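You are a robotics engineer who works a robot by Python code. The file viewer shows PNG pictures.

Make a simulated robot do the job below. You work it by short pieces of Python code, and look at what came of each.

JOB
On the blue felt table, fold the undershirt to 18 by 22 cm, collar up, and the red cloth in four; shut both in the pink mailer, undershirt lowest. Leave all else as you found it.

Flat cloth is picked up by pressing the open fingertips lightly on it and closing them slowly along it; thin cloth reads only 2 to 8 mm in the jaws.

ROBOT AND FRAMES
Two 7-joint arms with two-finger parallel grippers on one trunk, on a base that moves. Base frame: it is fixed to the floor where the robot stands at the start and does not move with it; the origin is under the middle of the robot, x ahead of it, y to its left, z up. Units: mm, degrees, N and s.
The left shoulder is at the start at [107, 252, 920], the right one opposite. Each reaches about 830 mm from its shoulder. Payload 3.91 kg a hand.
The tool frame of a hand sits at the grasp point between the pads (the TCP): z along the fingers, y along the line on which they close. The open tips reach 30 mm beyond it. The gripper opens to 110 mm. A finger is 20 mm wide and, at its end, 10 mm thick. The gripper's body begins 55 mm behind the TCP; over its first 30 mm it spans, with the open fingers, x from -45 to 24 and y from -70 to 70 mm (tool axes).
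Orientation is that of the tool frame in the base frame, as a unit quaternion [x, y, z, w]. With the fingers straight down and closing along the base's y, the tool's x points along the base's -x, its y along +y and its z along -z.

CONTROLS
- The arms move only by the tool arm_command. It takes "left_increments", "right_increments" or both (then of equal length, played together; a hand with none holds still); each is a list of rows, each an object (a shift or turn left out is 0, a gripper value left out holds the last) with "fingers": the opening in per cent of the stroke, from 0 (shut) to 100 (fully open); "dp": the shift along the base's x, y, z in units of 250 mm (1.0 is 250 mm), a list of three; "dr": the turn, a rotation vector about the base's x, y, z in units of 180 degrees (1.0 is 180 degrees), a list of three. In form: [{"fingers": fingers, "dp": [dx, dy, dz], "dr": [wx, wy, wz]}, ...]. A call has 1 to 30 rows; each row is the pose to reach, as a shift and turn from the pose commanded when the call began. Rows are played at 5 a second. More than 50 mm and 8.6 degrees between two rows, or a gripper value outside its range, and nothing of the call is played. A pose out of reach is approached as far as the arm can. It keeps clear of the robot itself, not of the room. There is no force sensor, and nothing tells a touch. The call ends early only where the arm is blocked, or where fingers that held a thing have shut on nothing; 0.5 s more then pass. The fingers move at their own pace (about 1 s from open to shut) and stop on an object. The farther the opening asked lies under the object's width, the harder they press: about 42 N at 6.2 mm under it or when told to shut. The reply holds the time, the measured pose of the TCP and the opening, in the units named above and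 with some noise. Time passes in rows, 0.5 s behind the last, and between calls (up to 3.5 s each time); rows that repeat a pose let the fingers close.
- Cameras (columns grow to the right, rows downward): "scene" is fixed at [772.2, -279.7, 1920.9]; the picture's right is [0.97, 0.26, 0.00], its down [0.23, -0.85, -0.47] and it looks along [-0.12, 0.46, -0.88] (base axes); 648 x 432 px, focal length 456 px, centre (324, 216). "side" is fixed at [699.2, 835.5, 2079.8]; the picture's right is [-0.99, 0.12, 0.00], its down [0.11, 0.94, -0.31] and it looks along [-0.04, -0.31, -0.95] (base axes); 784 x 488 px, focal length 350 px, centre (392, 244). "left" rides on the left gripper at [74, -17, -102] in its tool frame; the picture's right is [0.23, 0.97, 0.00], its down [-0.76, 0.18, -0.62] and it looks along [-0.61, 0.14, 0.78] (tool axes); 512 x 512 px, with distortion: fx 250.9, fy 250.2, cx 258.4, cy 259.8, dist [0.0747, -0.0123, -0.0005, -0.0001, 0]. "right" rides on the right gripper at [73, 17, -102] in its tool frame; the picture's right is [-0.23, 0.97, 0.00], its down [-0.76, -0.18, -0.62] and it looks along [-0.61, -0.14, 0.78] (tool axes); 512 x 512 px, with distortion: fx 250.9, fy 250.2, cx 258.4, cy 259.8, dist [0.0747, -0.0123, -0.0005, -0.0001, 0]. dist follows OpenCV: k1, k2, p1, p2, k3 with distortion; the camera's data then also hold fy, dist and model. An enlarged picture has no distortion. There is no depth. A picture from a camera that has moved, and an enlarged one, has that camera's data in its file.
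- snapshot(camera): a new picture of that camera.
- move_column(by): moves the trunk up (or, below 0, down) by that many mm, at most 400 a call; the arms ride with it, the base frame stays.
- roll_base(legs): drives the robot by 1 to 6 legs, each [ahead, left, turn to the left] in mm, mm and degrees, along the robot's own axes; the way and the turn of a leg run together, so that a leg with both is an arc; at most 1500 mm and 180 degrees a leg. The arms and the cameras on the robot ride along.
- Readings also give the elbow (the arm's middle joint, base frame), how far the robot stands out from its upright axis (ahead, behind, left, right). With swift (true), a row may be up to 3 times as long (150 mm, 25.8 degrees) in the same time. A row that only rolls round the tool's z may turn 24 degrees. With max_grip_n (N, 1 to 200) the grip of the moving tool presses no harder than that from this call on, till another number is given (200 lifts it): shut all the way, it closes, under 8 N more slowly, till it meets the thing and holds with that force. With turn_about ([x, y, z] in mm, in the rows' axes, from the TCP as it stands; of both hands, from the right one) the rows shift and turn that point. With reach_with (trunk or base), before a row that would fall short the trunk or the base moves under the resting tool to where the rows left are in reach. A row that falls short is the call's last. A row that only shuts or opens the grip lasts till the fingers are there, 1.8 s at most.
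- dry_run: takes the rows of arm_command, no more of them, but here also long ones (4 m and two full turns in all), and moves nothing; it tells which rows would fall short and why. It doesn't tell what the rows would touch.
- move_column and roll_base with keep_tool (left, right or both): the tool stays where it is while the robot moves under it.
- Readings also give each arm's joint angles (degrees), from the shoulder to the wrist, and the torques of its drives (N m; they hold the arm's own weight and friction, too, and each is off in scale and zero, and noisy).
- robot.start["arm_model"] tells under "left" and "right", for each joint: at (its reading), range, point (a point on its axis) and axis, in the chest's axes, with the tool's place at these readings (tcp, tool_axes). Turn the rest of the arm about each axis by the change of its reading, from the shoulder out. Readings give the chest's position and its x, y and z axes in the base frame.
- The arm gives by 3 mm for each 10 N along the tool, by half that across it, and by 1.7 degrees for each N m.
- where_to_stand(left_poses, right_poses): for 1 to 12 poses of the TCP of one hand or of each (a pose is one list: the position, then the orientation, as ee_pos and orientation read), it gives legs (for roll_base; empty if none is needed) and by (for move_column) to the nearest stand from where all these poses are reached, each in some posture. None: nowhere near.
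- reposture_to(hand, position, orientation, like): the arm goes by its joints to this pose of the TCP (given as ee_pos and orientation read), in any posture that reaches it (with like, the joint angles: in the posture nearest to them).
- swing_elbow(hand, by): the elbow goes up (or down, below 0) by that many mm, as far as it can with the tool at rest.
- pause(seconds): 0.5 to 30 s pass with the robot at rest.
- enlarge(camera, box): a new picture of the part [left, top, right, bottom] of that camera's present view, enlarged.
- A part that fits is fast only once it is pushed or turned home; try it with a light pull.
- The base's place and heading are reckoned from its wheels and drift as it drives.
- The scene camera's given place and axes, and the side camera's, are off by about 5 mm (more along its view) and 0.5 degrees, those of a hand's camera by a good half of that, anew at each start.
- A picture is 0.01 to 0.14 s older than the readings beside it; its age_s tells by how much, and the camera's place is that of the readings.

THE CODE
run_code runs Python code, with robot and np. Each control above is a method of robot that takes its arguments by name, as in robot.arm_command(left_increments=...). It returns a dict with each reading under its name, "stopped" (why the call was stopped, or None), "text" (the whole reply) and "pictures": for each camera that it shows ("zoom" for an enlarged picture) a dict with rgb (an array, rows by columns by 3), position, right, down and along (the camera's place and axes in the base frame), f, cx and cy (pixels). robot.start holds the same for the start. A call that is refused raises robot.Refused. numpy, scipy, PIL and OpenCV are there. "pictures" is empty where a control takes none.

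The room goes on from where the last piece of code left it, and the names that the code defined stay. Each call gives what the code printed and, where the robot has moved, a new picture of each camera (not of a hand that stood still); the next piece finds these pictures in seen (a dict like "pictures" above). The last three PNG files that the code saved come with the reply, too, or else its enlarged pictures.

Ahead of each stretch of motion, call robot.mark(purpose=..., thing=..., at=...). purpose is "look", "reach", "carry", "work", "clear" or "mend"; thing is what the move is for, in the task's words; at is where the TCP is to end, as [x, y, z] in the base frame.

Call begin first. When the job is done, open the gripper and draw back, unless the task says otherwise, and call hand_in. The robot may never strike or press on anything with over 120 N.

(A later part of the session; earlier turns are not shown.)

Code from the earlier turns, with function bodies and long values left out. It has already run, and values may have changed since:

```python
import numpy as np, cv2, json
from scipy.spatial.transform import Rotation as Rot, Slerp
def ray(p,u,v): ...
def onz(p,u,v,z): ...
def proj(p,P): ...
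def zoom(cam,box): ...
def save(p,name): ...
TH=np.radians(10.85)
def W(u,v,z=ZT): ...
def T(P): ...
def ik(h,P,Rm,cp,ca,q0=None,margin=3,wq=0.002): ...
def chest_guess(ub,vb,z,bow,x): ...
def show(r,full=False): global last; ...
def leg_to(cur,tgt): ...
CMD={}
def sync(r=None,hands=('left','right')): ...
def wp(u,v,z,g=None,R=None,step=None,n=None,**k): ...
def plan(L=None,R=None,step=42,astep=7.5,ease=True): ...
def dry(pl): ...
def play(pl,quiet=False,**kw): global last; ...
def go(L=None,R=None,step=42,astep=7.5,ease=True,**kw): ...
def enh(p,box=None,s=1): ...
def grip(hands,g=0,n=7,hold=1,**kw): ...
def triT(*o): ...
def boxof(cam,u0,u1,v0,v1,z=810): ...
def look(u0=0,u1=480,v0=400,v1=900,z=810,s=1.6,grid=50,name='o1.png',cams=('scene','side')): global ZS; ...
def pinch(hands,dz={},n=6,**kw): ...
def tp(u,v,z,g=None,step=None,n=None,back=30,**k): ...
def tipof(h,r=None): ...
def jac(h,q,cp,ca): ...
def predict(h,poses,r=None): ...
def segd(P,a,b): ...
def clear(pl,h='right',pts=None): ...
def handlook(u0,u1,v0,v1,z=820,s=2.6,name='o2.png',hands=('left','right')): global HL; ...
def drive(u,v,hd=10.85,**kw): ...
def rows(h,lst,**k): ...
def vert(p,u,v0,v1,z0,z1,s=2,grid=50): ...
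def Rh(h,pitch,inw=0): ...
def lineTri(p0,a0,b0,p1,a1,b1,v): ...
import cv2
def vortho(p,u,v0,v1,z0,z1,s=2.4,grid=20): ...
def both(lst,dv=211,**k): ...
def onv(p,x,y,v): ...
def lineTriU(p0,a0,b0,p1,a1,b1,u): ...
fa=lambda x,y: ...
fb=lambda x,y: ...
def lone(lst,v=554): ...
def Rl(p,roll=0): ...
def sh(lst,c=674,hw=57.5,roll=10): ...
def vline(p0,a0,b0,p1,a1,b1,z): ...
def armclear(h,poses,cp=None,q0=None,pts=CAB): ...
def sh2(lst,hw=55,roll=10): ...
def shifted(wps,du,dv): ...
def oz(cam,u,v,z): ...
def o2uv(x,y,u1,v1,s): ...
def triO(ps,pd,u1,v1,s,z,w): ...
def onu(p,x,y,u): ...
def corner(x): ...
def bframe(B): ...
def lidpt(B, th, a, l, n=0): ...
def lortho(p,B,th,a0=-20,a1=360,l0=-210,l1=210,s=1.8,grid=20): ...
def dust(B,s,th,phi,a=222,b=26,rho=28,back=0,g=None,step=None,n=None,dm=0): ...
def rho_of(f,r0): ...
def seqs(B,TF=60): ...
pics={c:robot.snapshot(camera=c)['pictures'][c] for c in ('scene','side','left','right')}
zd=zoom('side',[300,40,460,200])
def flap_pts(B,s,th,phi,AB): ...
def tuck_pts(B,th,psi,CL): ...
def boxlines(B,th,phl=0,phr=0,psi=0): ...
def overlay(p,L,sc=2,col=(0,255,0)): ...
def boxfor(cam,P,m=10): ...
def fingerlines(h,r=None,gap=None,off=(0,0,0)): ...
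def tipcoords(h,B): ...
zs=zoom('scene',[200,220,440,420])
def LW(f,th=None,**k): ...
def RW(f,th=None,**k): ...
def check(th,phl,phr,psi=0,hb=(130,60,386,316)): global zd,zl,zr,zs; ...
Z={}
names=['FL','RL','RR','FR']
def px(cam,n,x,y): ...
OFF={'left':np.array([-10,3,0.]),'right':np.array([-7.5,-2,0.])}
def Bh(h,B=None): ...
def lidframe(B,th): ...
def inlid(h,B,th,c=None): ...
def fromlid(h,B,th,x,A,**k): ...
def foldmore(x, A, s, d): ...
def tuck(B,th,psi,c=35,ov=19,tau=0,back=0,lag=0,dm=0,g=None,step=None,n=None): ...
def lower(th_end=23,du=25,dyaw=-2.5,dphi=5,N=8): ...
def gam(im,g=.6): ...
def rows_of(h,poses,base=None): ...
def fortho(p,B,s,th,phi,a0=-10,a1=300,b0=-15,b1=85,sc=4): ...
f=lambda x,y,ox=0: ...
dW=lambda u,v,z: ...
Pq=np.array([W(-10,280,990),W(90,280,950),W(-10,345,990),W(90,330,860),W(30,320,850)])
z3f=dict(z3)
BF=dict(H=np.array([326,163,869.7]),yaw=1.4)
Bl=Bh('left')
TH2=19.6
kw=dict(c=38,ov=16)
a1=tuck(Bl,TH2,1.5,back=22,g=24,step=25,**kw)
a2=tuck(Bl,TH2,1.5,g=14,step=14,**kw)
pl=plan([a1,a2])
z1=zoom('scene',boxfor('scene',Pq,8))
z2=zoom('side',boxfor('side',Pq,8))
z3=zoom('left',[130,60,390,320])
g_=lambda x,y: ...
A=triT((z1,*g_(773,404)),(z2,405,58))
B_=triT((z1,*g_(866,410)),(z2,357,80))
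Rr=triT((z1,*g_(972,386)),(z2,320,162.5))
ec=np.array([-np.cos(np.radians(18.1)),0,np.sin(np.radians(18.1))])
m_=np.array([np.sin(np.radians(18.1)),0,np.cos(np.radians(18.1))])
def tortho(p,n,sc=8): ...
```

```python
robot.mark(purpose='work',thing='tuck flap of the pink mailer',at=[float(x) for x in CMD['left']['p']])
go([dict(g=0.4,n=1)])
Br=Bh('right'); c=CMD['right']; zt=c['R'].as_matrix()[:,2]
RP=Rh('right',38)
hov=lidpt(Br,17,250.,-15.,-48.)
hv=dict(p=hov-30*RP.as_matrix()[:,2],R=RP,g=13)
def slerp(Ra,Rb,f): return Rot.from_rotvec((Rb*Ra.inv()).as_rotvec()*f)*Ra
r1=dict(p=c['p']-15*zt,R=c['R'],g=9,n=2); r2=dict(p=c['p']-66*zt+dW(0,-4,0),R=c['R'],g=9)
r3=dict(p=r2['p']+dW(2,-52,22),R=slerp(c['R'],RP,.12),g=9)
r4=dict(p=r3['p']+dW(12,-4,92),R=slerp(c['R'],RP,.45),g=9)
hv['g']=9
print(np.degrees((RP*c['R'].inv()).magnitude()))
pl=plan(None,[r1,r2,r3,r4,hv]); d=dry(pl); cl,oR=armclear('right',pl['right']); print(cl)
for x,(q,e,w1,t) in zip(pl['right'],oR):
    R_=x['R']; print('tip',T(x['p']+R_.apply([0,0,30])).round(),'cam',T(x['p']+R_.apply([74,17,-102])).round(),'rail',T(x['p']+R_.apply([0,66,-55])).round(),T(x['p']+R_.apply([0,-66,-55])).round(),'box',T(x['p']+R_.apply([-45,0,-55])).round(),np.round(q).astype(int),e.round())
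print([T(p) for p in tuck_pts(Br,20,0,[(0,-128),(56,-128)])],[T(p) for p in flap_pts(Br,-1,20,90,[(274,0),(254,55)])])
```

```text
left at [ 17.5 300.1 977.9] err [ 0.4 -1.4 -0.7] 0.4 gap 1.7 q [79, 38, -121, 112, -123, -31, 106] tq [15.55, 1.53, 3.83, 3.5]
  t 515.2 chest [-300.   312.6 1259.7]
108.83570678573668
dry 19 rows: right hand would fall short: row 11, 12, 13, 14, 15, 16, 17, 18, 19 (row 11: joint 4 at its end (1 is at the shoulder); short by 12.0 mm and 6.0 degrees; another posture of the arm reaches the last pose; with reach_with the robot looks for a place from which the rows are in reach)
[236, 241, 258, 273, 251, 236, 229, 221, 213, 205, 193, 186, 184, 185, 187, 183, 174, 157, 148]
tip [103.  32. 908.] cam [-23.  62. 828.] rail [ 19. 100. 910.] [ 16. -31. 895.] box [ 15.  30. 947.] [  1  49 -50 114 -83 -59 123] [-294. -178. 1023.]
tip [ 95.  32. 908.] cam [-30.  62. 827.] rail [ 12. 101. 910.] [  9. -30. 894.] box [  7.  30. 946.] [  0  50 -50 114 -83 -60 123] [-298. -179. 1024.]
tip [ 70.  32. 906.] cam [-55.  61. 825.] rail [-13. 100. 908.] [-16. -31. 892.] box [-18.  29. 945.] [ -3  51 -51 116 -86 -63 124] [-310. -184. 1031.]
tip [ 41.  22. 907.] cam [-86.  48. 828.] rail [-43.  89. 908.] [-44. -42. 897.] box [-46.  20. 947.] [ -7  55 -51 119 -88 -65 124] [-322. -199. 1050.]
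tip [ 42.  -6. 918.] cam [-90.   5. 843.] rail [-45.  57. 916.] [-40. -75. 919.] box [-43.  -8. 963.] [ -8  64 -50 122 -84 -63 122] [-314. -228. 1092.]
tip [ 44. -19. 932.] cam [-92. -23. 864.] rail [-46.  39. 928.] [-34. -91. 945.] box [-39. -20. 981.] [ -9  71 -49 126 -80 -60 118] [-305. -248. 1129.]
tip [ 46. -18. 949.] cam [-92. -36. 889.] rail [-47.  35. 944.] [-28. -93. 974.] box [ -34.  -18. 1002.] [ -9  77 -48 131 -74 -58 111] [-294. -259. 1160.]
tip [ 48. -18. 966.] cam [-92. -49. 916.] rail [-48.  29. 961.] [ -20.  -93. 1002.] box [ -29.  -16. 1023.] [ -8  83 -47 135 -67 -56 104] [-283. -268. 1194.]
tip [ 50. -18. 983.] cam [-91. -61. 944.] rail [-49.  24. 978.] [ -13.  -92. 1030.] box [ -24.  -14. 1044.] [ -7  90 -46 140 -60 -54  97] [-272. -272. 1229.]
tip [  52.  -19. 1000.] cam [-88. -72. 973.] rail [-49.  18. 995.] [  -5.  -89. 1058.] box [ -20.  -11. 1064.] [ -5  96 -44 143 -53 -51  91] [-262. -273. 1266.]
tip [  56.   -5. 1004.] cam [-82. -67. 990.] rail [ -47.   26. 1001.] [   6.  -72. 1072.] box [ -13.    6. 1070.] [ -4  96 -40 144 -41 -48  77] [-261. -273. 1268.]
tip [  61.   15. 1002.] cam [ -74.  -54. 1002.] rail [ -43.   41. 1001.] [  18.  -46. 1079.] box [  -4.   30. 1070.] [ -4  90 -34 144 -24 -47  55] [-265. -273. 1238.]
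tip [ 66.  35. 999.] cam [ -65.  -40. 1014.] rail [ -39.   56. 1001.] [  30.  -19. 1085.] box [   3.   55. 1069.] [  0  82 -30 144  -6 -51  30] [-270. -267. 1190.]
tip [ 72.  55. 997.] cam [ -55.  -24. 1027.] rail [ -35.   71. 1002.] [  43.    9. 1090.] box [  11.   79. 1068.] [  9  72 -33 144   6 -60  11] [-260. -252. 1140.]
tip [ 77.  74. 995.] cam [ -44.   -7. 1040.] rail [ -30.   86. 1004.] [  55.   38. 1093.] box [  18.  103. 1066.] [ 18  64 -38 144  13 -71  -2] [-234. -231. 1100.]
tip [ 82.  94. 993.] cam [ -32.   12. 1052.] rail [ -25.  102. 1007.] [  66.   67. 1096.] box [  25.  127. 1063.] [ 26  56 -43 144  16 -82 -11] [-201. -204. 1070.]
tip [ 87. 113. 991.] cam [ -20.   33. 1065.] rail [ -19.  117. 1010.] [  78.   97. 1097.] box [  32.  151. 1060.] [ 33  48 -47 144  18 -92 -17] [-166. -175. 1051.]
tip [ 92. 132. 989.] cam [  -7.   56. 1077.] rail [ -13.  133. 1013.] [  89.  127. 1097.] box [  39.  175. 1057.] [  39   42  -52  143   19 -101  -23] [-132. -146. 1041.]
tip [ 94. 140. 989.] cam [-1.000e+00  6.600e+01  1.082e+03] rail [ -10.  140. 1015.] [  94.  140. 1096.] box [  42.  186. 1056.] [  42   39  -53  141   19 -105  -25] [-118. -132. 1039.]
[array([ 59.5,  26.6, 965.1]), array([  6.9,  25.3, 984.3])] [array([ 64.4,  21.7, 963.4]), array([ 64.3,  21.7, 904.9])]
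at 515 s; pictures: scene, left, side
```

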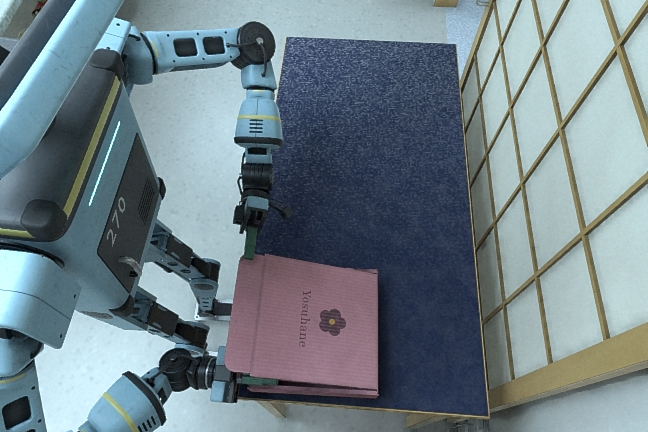

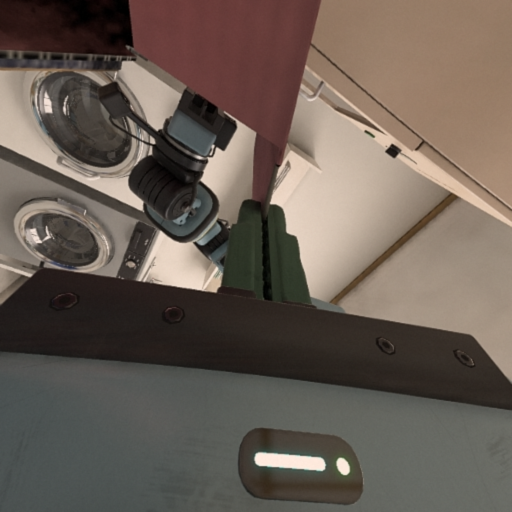

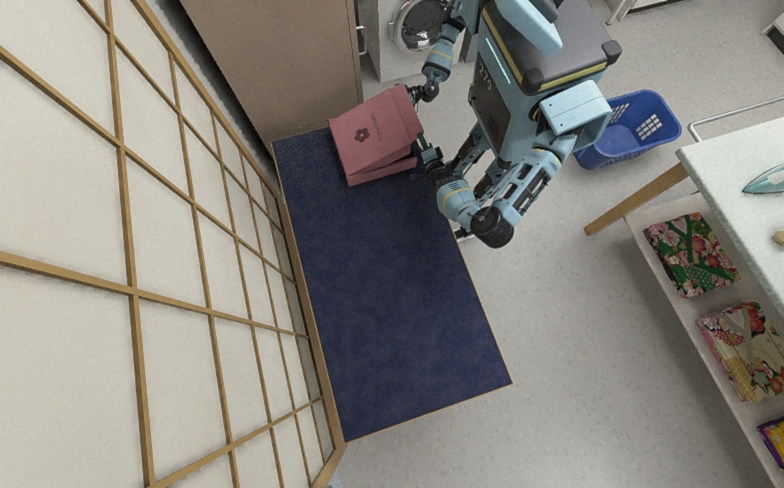

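```python
RP=Rh('right',50)
r3=dict(p=r2['p']+dW(2,-50,10),R=slerp(c['R'],RP,.15),g=9)
wait=tp(70,-42,945,R=RP,g=9)
plR=plan(None,[r1,r2,r3,wait]); d=dry(plR); cl,oR=armclear('right',plR['right']); print(cl)
for x,(q,e,w1,t) in list(zip(plR['right'],oR))[2:]:
    R_=x['R']; print('tip',T(x['p']+R_.apply([0,0,30])).round(),'cam',T(x['p']+R_.apply([74,17,-102])).round(),'rail',T(x['p']+R_.apply([-24,66,-55])).round(),T(x['p']+R_.apply([-24,-66,-55])).round(),'box',T(x['p']+R_.apply([-45,0,-55])).round(),np.round(q).astype(int),e.round())
pl2=plan(None,[r1,r2,r3,wait,tp(72,120,945,R=RP),tp(72,120,868,R=RP)]); d=dry(pl2); print(armclear('right',pl2['right'])[0])
```

```text
dry 19 rows: every row is in reach
[236, 241, 256, 277, 260, 243, 235, 228, 221, 214, 207, 201, 194, 188, 183, 178, 174, 171, 170]
tip [ 74.  32. 906.] cam [-52.  61. 826.] rail [-11.  97. 932.] [-14. -34. 916.] box [-14.  29. 945.] [ -3  51 -51 116 -86 -62 124] [-308. -184. 1030.]
tip [ 41.  26. 905.] cam [-86.  54. 824.] rail [-44.  92. 929.] [-46. -40. 917.] box [-47.  24. 944.] [ -7  54 -52 118 -89 -65 125] [-323. -194. 1044.]
tip [ 42.   5. 908.] cam [-88.  18. 831.] rail [-45.  70. 929.] [-42. -62. 931.] box [-44.   4. 951.] [ -8  60 -51 120 -86 -63 122] [-318. -216. 1072.]
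tip [ 43. -17. 911.] cam [-91. -17. 838.] rail [-46.  47. 929.] [-38. -84. 945.] box [-41. -16. 958.] [ -8  66 -50 121 -84 -61 119] [-311. -235. 1103.]
tip [ 45. -18. 914.] cam [-91. -31. 848.] rail [-45.  44. 928.] [-31. -84. 958.] box [-37. -15. 964.] [ -8  69 -50 123 -81 -59 113] [-306. -243. 1118.]
tip [ 48. -19. 916.] cam [-90. -44. 858.] rail [-44.  41. 928.] [-24. -82. 971.] box [-32. -14. 969.] [ -7  72 -49 125 -77 -56 106] [-300. -250. 1134.]
tip [ 50. -20. 919.] cam [-89. -57. 870.] rail [-43.  37. 928.] [-17. -79. 984.] box [-28. -12. 974.] [ -7  75 -49 127 -72 -54  98] [-294. -256. 1149.]
tip [ 53. -22. 922.] cam [-87. -68. 883.] rail [-43.  33. 928.] [-10. -76. 995.] box [-24. -10. 979.] [ -6  78 -49 129 -67 -52  90] [-289. -260. 1163.]
tip [ 55. -24. 924.] cam [-84. -79. 896.] rail [-42.  28. 928.] [  -2.  -71. 1006.] box [-20.  -8. 983.] [ -4  80 -49 131 -61 -49  82] [-283. -264. 1177.]
tip [ 57. -25. 927.] cam [-81. -88. 911.] rail [-42.  23. 929.] [   5.  -65. 1015.] box [-16.  -6. 986.] [ -3  83 -49 133 -55 -48  72] [-279. -267. 1190.]
tip [ 59. -27. 929.] cam [-76. -97. 927.] rail [-42.  17. 931.] [  12.  -59. 1024.] box [-12.  -4. 990.] [ -1  85 -49 134 -47 -46  62] [-275. -269. 1201.]
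tip [ 61. -30. 932.] cam [ -71. -104.  943.] rail [-41.  11. 933.] [  20.  -52. 1031.] box [ -8.  -2. 992.] [  1  86 -48 136 -39 -45  51] [-272. -270. 1209.]
tip [ 63. -32. 935.] cam [ -66. -109.  960.] rail [-41.   5. 935.] [  26.  -45. 1038.] box [ -5.  -1. 995.] [  4  87 -48 137 -31 -45  39] [-269. -271. 1216.]
tip [ 65. -35. 938.] cam [ -60. -113.  976.] rail [-40.  -2. 939.] [  33.  -37. 1043.] box [ -2.   1. 996.] [  6  87 -47 139 -22 -46  27] [-267. -271. 1219.]
tip [ 67. -38. 940.] cam [ -53. -115.  993.] rail [-39.  -8. 942.] [  39.  -29. 1047.] box [  1.   2. 998.] [  8  87 -46 140 -13 -48  15] [-266. -271. 1219.]
tip [ 69. -41. 944.] cam [ -46. -116. 1010.] rail [-38. -15. 947.] [  45.  -22. 1049.] box [  4.   3. 999.] [ 10  86 -45 141  -5 -52   3] [-264. -271. 1216.]
tip [ 70. -42. 945.] cam [ -42. -116. 1017.] rail [-38. -18. 949.] [  47.  -18. 1050.] box [   5.    3. 1000.] [ 12  86 -45 141  -2 -53  -2] [-262. -270. 1214.]
dry 24 rows: right hand would fall short: row 20, 21 (row 20: joint 4 at its end (1 is at the shoulder); short by 39.0 mm and 0.0 degrees; another posture of the arm reaches the last pose; with reach_with the robot looks for a place from which the rows are in reach)
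[236, 241, 259, 274, 256, 241, 233, 225, 218, 211, 204, 198, 191, 185, 180, 175, 172, 177, 196, 207, 216, 223, 232, 235]
at 516 s; pictures: scene, side
```

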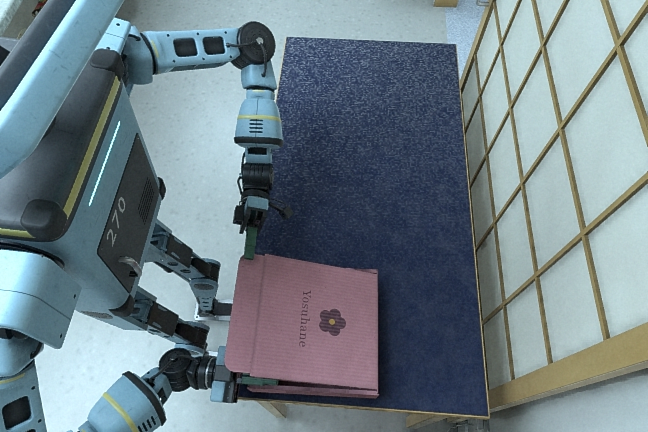

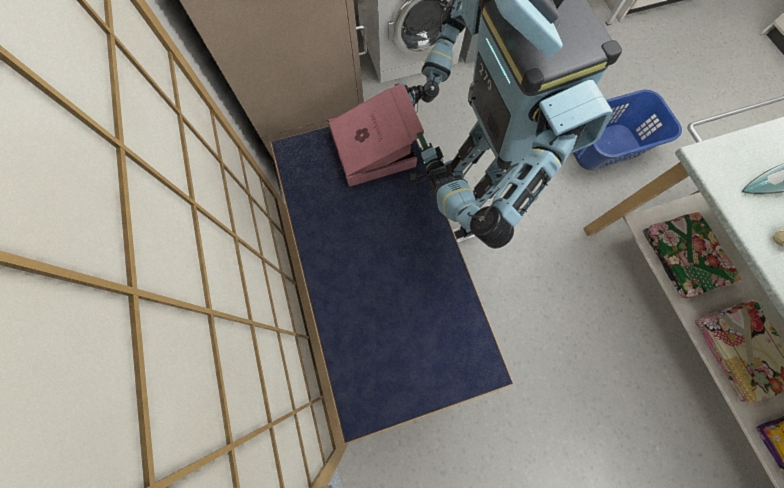

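```python
for pitch in (28,38,58,64):
    RPx=Rh('right',pitch)
    r3=dict(p=r2['p']+dW(2,-50,10),R=slerp(c['R'],RPx,.15),g=9)
    wait=tp(80,-42,940,R=RPx,g=9)
    pl2=plan(None,[r1,r2,r3,wait,tp(85,130,940,R=RPx),tp(75,130,868,R=RPx)]); print(pitch); d=dry(pl2); cl,oR=armclear('right',pl2['right']); print(min(cl),[int(x[0][3]) for x in oR])
```

```text
28
dry 26 rows: every row is in reach
125 [113, 114, 115, 118, 120, 122, 124, 126, 128, 130, 131, 133, 134, 135, 135, 135, 135, 135, 134, 135, 137, 137, 136, 134, 131, 129]
38
dry 25 rows: every row is in reach
142 [113, 114, 115, 118, 120, 121, 123, 126, 128, 130, 131, 133, 134, 135, 136, 137, 137, 137, 138, 140, 140, 140, 137, 133, 131]
58
dry 24 rows: every row is in reach
178 [113, 114, 115, 118, 119, 120, 122, 124, 126, 127, 129, 131, 132, 134, 135, 136, 137, 139, 140, 141, 140, 137, 132, 129]
64
dry 24 rows: every row is in reach
187 [113, 114, 115, 117, 119, 120, 121, 123, 125, 126, 128, 129, 131, 132, 133, 134, 136, 137, 139, 139, 139, 135, 129, 126]
at 516 s; pictures: scene, side
```

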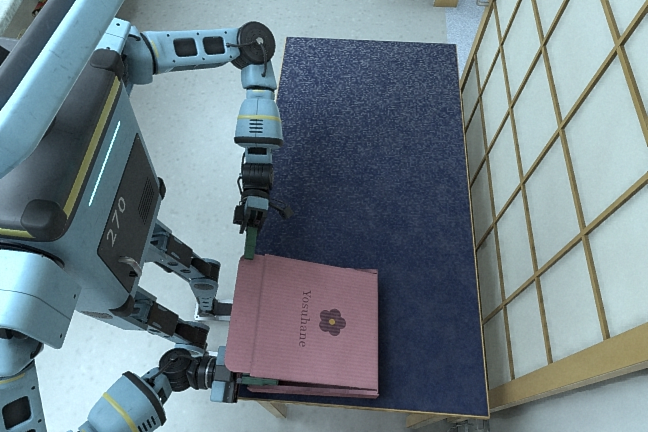

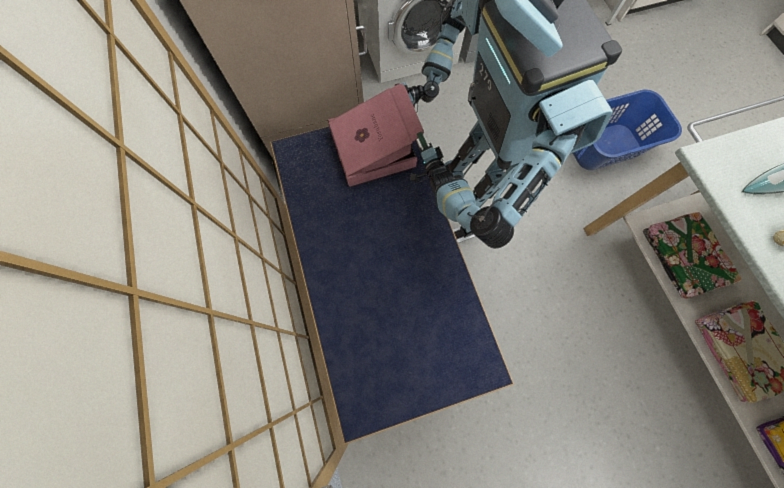

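```python
RP=Rh('right',38)
r3=dict(p=r2['p']+dW(2,-50,10),R=slerp(c['R'],RP,.15),g=9)
wait=tp(80,-45,940,R=RP,g=9)
subs=[dict(p=r3['p']+(wait['p']-r3['p'])*f_,R=slerp(r3['R'],wait['R'],f_),g=9) for f_ in(.25,.5,.75,1)]
def TK(th,psi,lag,**k): return tuck(Bl,th,psi,c=38,ov=16,lag=lag,**k)
Lr=[None,None,None,TK(19.3,17,6),TK(18.6,37,10),TK(17.8,58,10),TK(17,80,10)]
pl=plan(Lr,[r1,r2,r3]+subs,astep=7.5)
for x in pl['right']: x['g']=9.
d=dry(pl)
robot.mark(purpose='work',thing='fold the tuck flap of the pink mailer',at=[float(x) for x in Lr[-1]['p']])
if 'every row' in d['text']:
    play(pl); check(17,90,90,psi=80,hb=(100,40,400,340))
```

```text
dry 19 rows: every row is in reach
left at [ 31.8 300.4 921. ] err [-0.2 -1.4  0.1] 1.1 gap 1.7 q [66, 36, -111, 99, -143, -33, 30] tq [14.01, 3.8, 3.15, 2.68]
right at [ 61.1 -44.4 963.1] err [-0.4  0.6 -0.5] 0.2 gap 8.6 q [20, 83, -42, 138, 26, -57, -21] tq [6.78, 10.22, 6.53, 1.83]
  t 519.8 chest [-299.8  312.4 1259.4]
at 520 s; pictures: scene, right, left, side, o2.png, o1.png, o3.png
```

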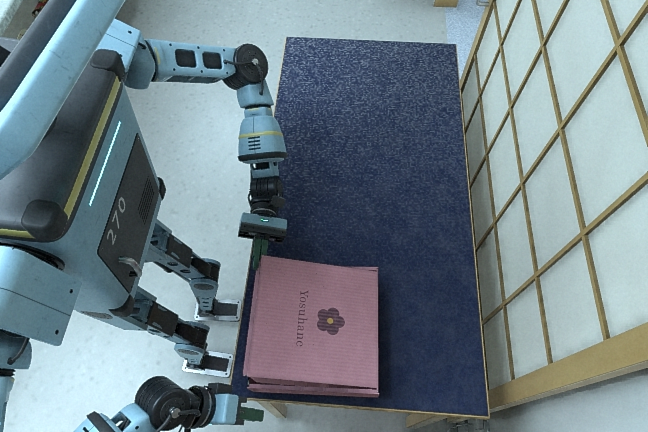

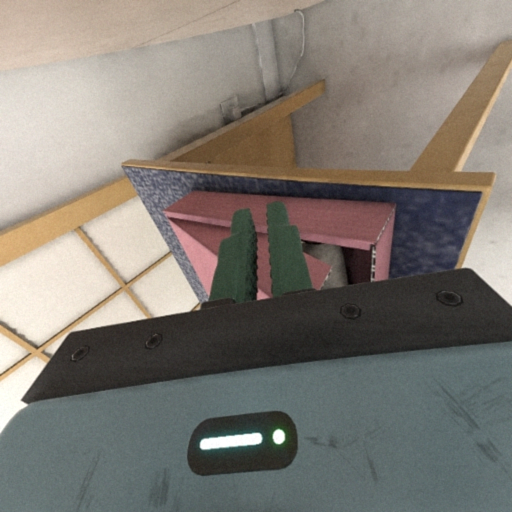

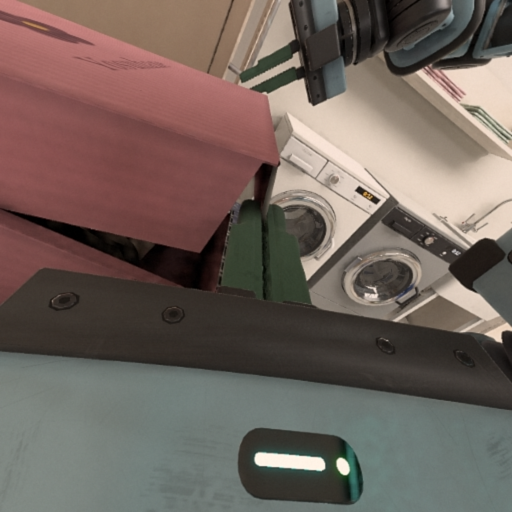

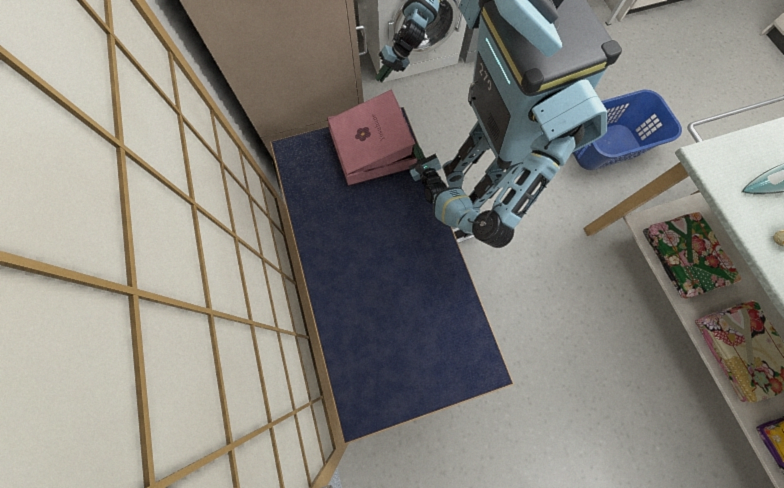

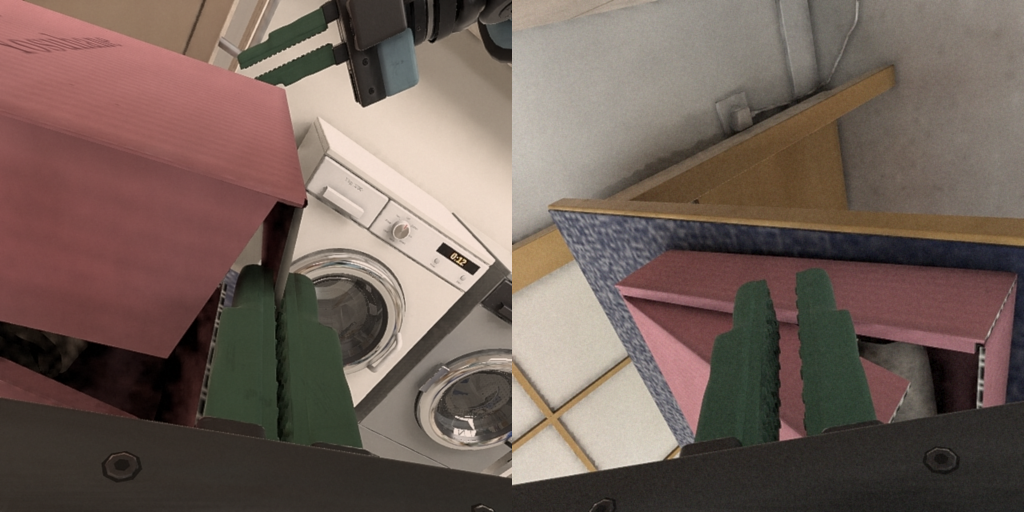

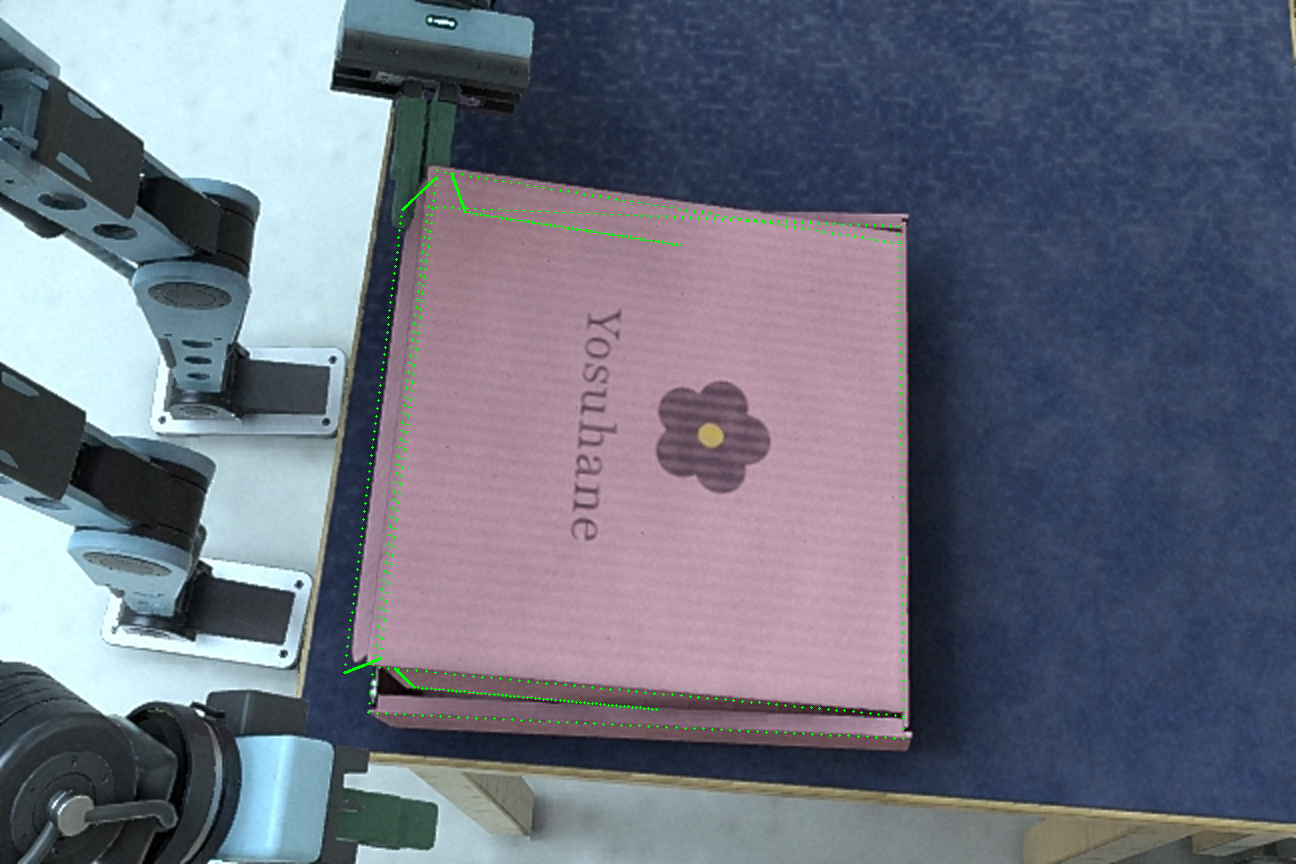

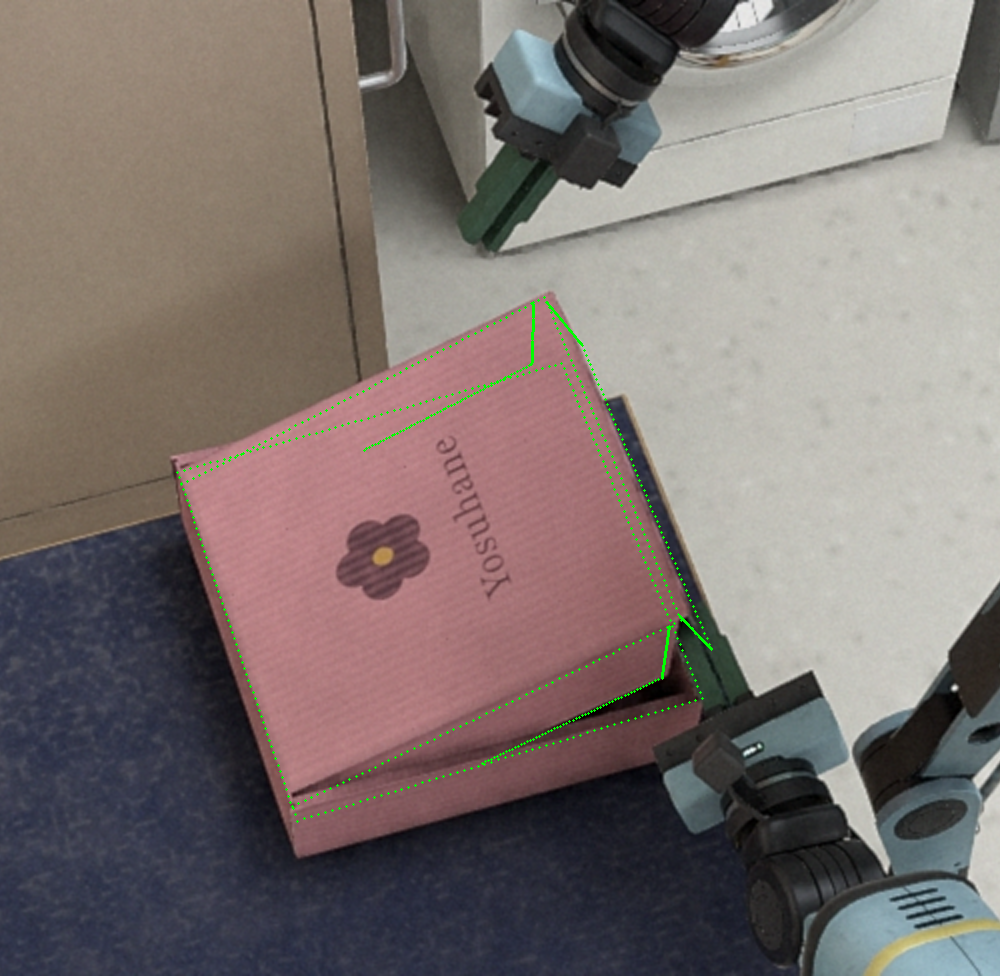

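```python
def corners(cs,hw=(36,33),name='o1.png'):
    global Z,names
    Z={}; names=list(cs); rowsim=[]
    for cam,h in zip(('scene','side'),hw):
        ims=[]
        for n,c in cs.items():
            q=proj(pics[cam],W(*c)[None])[0]
            z=zoom(cam,[q[0]-h*1.5,q[1]-h,q[0]+h*1.5,q[1]+h]); Z[cam,n]=z
            q=proj(z,W(*c)[None])[0]; x0=int(q[0])-110; y0=int(q[1])-110; x0=max(0,x0); y0=max(0,min(y0,z['rgb'].shape[0]-220)); Z[cam,n,'o']=(x0,y0)
            im=cv2.resize(z['rgb'][y0:y0+220,x0:x0+220],(440,440),interpolation=cv2.INTER_CUBIC); cv2.putText(im,n,(5,20),0,.6,(0,255,0),1); ims.append(im)
        rowsim.append(np.hstack(ims))
    save(np.vstack(rowsim),name)
corners({'FL':(48,292,925),'RL':(325,308,880),'RR':(332,19,880),'FR':(55,20,925)})
```

```text
at 520 s; pictures: o1.png
```

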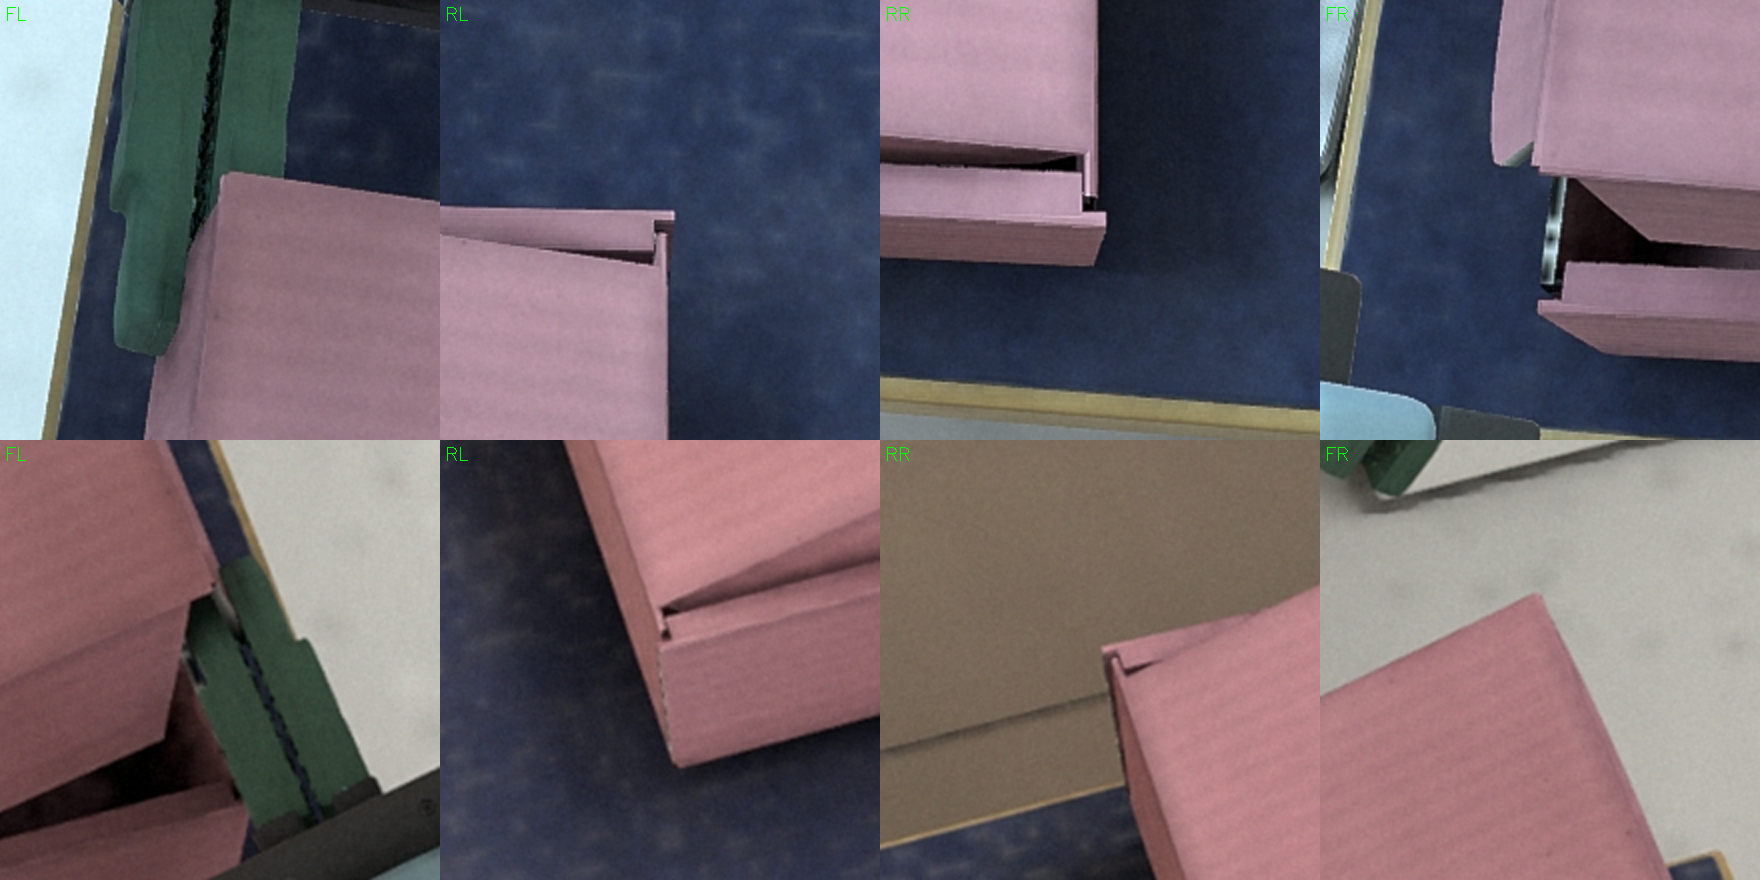

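```python
print('lid FL',triT(px('scene','FL',228,172),px('side','FL',213,591)))
print('lid FR',triT(px('scene','FR',1537,172),px('side','FR',1537,595)))
print('RL',triT(px('scene','RL',675,211),px('side','RL',660,646)))
print('RR',triT(px('scene','RR',1106,221),px('side','RR',1101,648)))
print('box FR',T(onz(*px('scene','FR',1538,308),868)),'wall',T(onz(*px('scene','FR',1550,280),868)),'box FL',T(onz(*px('side','FL',248,803),868)))
print('dust R corner',onv(*px('scene','FR',1648,240),23), 'dust L corner',onv(*px('side','FL',163,739),290))
Pq2=np.array([W(40,-70,930),W(110,-20,930),W(40,-70,1000),W(110,-20,1000)])
z1=zoom('scene',boxfor('scene',Pq2,8)); z2=zoom('side',boxfor('side',Pq2,8))
save(np.hstack([overlay(z1,fingerlines('right',off=dW(7.5,2,0)),sc=1.5)[:640,:900],overlay(z2,fingerlines('right',off=dW(7.5,2,0)),sc=1.5)[:640,200:1000]]),'o1.png')
z3=zoom('left',[170,120,330,280]); save(gam(cv2.resize(z3['rgb'],(1024,1024),interpolation=cv2.INTER_CUBIC),.7),'o2.png')
```

```text
lid FL (array([ 52.4, 290.3, 954.7]), [0.8, 0.8])
lid FR (array([ 57.6,  23.8, 953.9]), [0.5, 0.5])
RL (array([325.7, 307.7, 886.9]), [1.5, 1.5])
RR (array([331.7,  18.6, 884.6]), [0.7, 0.7])
box FR [ 47.1  12.8 868. ] wall [ 48.5  17.7 868. ] box FL [ 39.9 301.5 868. ]
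dust R corner [ 68.5  23.  888.5] dust L corner [ 61.3 290.  891.8]
Traceback (most recent call last):
  File "code210", line 8, in <module>
    z1=zoom('scene',boxfor('scene',Pq2,8)); z2=zoom('side',boxfor('side',Pq2,8))
  File "code2", line 31, in zoom
    return robot.enlarge(camera=cam,box=[int(round(b)) for b in box])['pictures']['zoom']
           ~~~~~~~~~~~~~^^^^^^^^^^^^^^^^^^^^^^^^^^^^^^^^^^^^^^^^^^^^^
Refused: 435 is not a number from 0 to 432
at 520 s; pictures: none, as the robot has not moved
```

```python
b1=boxfor('scene',Pq2,8); b1[3]=min(b1[3],431)
z1=zoom('scene',b1); z2=zoom('side',boxfor('side',Pq2,8))
cr=dict(CMD['right'])
save(np.hstack([overlay(z1,fingerlines('right',gap=8.6,off=dW(7.5,2,0)),sc=1.5)[:640,:900],overlay(z2,fingerlines('right',gap=8.6,off=dW(7.5,2,0)),sc=1.5)[:640,200:1000]]),'o1.png')
z3=zoom('left',[170,120,330,280]); save(gam(cv2.resize(z3['rgb'],(1024,1024),interpolation=cv2.INTER_CUBIC),.7),'o2.png')
```

```text
at 520 s; pictures: o1.png, o2.png
```

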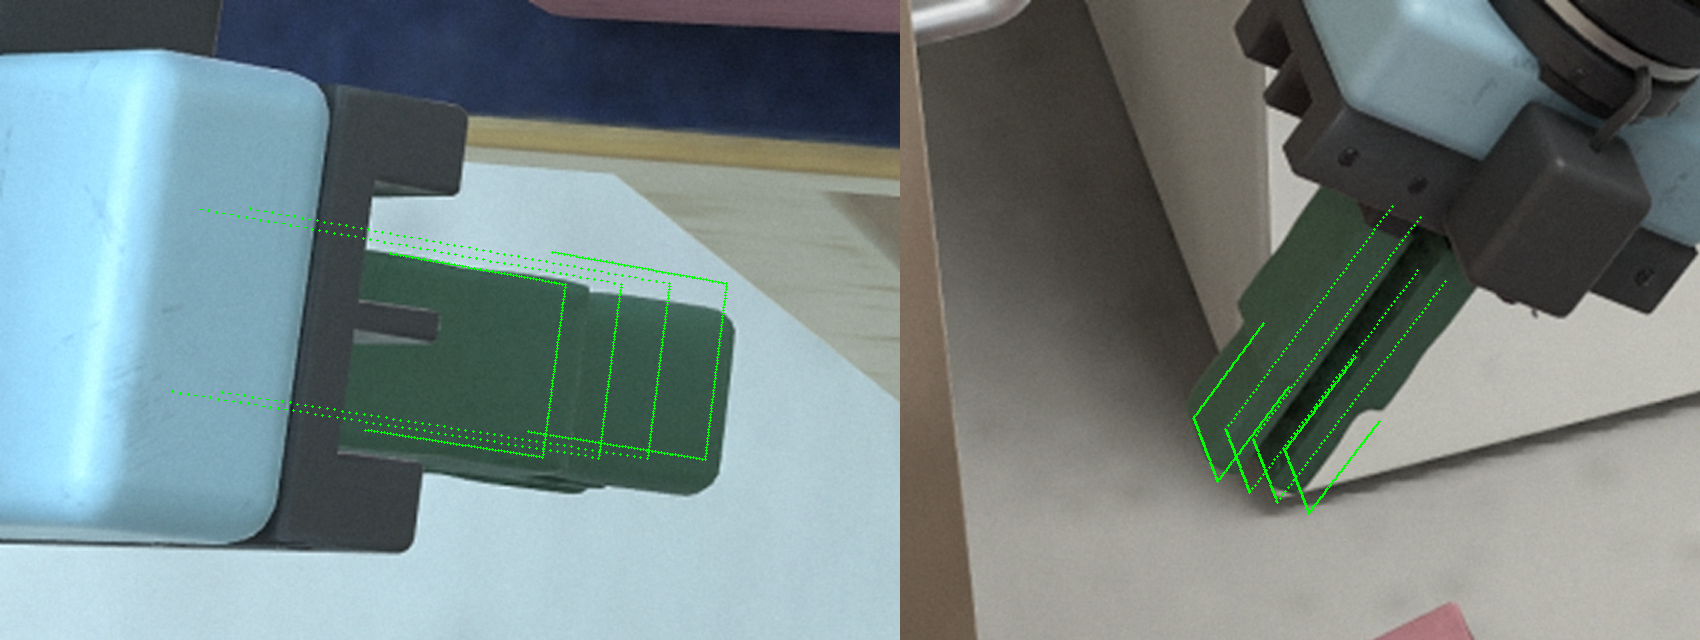

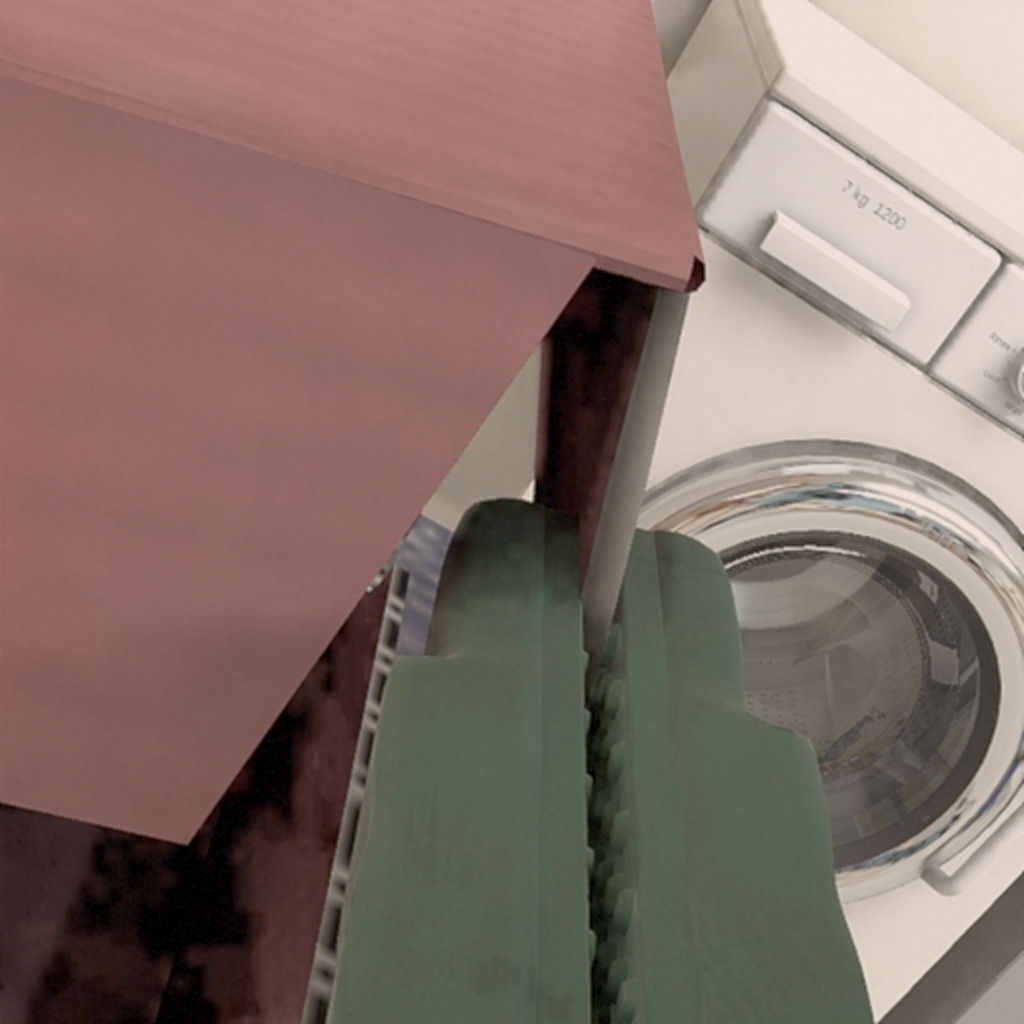

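```python
OFF['right']=np.array([-9.5,1.4,0])
def intool(p,x,y,zt_,h='left',r=None):
    r=r or last; R_=Rot.from_quat(r[h+'_orientation']); c_=np.array(r[h+'_ee_pos']); o_,d_=ray(p,x,y)
    o_=R_.inv().apply(o_-c_); d_=R_.inv().apply(d_); return (o_+d_*(zt_-o_[2])/d_[2]).round(1)
for n,(x,y,zz) in dict(dust_top=(597,265,8.5),dust_bot=(190,845,6),tuck_top=(672,292,13),tuck_mid=(600,615,13),lidcorner=(690,275,8),lidedge=(0,72,8)).items(): print(n,intool(z3,*f(x,y),zz))
# finger outline (camera side face, x=+10)
def onx(p,x,y,xt,h='left'):
    R_=Rot.from_quat(last[h+'_orientation']); c_=np.array(last[h+'_ee_pos']); o_,d_=ray(p,x,y)
    o_=R_.inv().apply(o_-c_); d_=R_.inv().apply(d_); return (o_+d_*(xt-o_[0])/d_[0]).round(1)
for xy in [(470,510),(445,565),(428,650),(395,660),(575,515),(583,650),(545,510),(543,650),(715,550),(738,610),(745,710),(810,740),(620,620)]: print(xy,onx(z3,*f(*xy),10))
```

```text
dust_top [39.4 -6.1  8.5]
dust_bot [-13.2 -27.8   6. ]
tuck_top [37.5 -0.2 13. ]
tuck_mid [11.7  1.1 13. ]
lidcorner [40.4 -0.   8. ]
lidedge [ 42.4 -44.7   8. ]
(470, 510) [10.  -9.9 30.2]
(445, 565) [ 10.  -11.5  19.2]
(428, 650) [ 10.  -11.9   5.3]
(395, 660) [ 10.  -14.2   2.9]
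(575, 515) [10.  -0.4 33.8]
(583, 650) [10.   0.1 10. ]
(545, 510) [10.  -3.2 33.5]
(543, 650) [10.  -3.1  8.8]
(715, 550) [10.  12.6 32.9]
(738, 610) [10.  13.9 22.3]
(745, 710) [10. 13.  6.]
(810, 740) [10.  18.   3.5]
(620, 620) [10.   3.3 16.1]
at 520 s; pictures: none, as the robot has not moved
```

```python
BF=dict(H=np.array([325.5,163.2,868.5]),yaw=1.3); RA=277.8
Kt=np.array([39,-1.4,13.])
Rm=Rot.from_quat(last['left_orientation']); Know=T(np.array(last['left_ee_pos'])+Rm.apply(Kt)); print('crease told',Know)
OL=np.array([53.9,0,953.2])-Know*[1,0,1]; print('offset',OL)
cL=dict(CMD['left']); eL=T(np.array(last['left_ee_pos']))-T(cL['p'])
axis=bframe(BF)[1].apply([0,1,0])
def LK(th,rel,du=0,dz=0):
    # left pose: crease on the flat box's arc, hand at 'rel' degrees to the lid
    K=T(lidpt(BF,th,RA,128.,0.))-OL+[du,0,dz]; K[1]=Know[1]-eL[1]
    d=(rel-th-0.3)-73
    R_=Rot.from_rotvec(-axis*np.radians(d))*cL['R']; Rtrue=Rot.from_rotvec(axis*np.radians(1.0))*R_
    return dict(p=W(*K)-Rtrue.apply(Kt),R=R_)
RP=Rh('right',28)
def RK(th,a=205.,l=0.,up=0,g=None,**k):
    Pc=T(lidpt(BF,th,a,l,-1.5))+OFF['right']+[0,0,up]
    return tp(Pc[0]+11,Pc[1],Pc[2]+5.5,R=RP,g=g,**k)
for x in (cL,LK(13.5,101.8),LK(9.9,101.8)):
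    print(T(x['p']),Rot.from_rotvec([0,0,-TH]).apply(x['R'].apply([1,0,0])).round(2))
up1=RK(17,l=-165.,up=28); up2=RK(17,up=22); tc=RK(17,up=6,step=15)
pl=plan([None,None,None,LK(15.3,95,du=1),LK(13.5,101.8)],[up1,up2,tc,RK(15.3,up=1.5,step=8),RK(13.5,up=-1,step=8)],astep=5)
d=dry(pl); cl,oR=armclear('right',pl['right']); print(cl)
for x in pl['right']:
    R_=x['R']; print('tip',T(x['p']+R_.apply([0,0,30])).round(),'rail',T(x['p']+R_.apply([-24,66,-55])).round(),T(x['p']+R_.apply([-24,-66,-55])).round(),'cam',T(x['p']+R_.apply([74,17,-102])).round())
```

```text
crease told [ 45.  288.4 958.1]
offset [ 8.9  0.  -4.9]
[ 32.  301.8 920.9] [0.29 0.01 0.96]
[ 39.8 302.7 899.4] [0.03 0.   1.  ]
[ 38.8 302.8 882.2] [-0.03 -0.    1.  ]
dry 12 rows: every row is in reach
[134, 124, 119, 125, 127, 128, 126, 131, 134, 136, 138, 138]
tip [ 94. -35. 946.] rail [ -9. -11. 977.] [  98.  -11. 1053.] cam [   3. -109. 1043.]
tip [119. -17. 956.] rail [ 19.   7. 996.] [ 132.    7. 1063.] cam [  37.  -91. 1061.]
tip [135.   9. 963.] rail [  37.   33. 1007.] [ 153.   33. 1069.] cam [  58.  -65. 1072.]
tip [134.  47. 962.] rail [  36.   71. 1006.] [ 152.   71. 1068.] cam [  57.  -27. 1070.]
tip [133.  86. 960.] rail [  35.  110. 1004.] [ 152.  110. 1066.] cam [  56.   12. 1069.]
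tip [132. 124. 959.] rail [  34.  148. 1003.] [ 151.  148. 1065.] cam [  55.   50. 1067.]
tip [131. 160. 957.] rail [  33.  184. 1001.] [ 150.  184. 1063.] cam [  54.   86. 1065.]
tip [131. 160. 943.] rail [ 33. 184. 987.] [ 150.  184. 1049.] cam [  54.   86. 1052.]
tip [130. 160. 935.] rail [ 32. 184. 979.] [ 149.  184. 1041.] cam [  53.   86. 1044.]
tip [129. 160. 929.] rail [ 31. 184. 973.] [ 148.  184. 1035.] cam [  52.   86. 1038.]
tip [128. 160. 924.] rail [ 30. 184. 968.] [ 147.  184. 1030.] cam [  52.   86. 1033.]
tip [128. 160. 922.] rail [ 30. 184. 966.] [ 146.  184. 1028.] cam [  51.   86. 1031.]
at 520 s; pictures: scene, side
```

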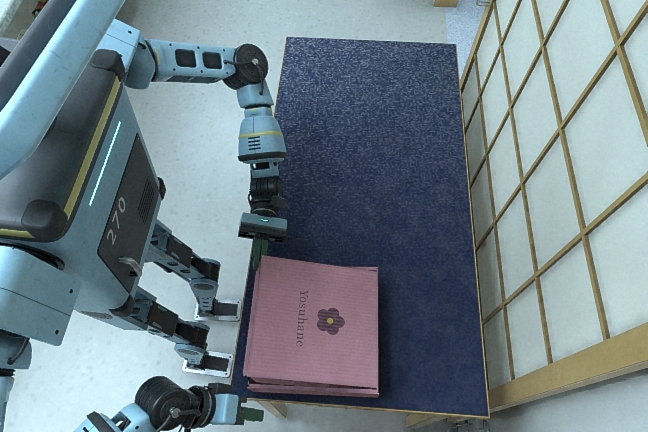

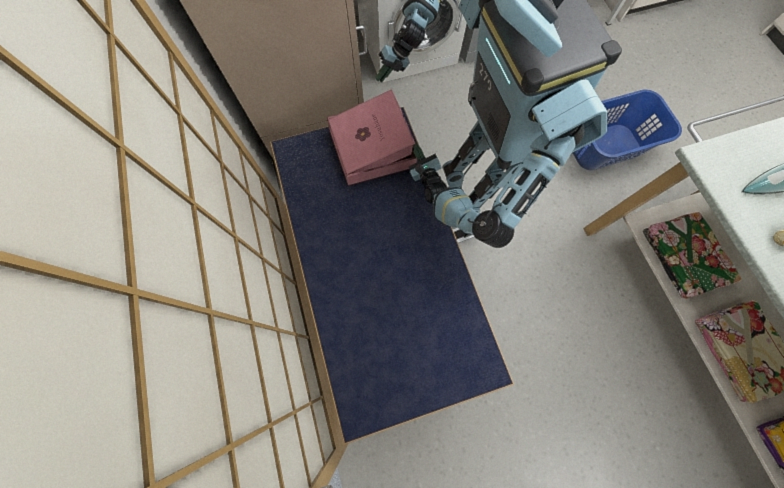

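```python
robot.mark(purpose='work',thing='hold the lid down and aim the tuck flap into the pink mailer',at=[float(x) for x in pl['right'][-1]['p']])
play(pl)
corners({'FL':(48,292,905),'RL':(325,308,875),'RR':(332,19,875),'FR':(55,20,905)})
z3=zoom('left',[170,120,330,280]); save(gam(cv2.resize(z3['rgb'],(1024,1024),interpolation=cv2.INTER_CUBIC),.7),'o2.png')
```

```text
left at [ 39.9 300.8 899.1] err [ 0.1 -1.9 -0.3] 0.6 gap 1.7 q [64, 34, -112, 94, -145, -36, 17] tq [15.01, 3.02, 3.68, 3.36]
right at [113.9 160.2 949.1] err [-0.1  0.1  0.3] 0.3 gap 8.4 q [45, 35, -57, 124, 26, -98, -26] tq [10.28, 1.6, 4.92, 2.92]
  t 522.5 chest [-300.   312.5 1259.6]
at 523 s; pictures: scene, right, left, side, o1.png, o2.png
```

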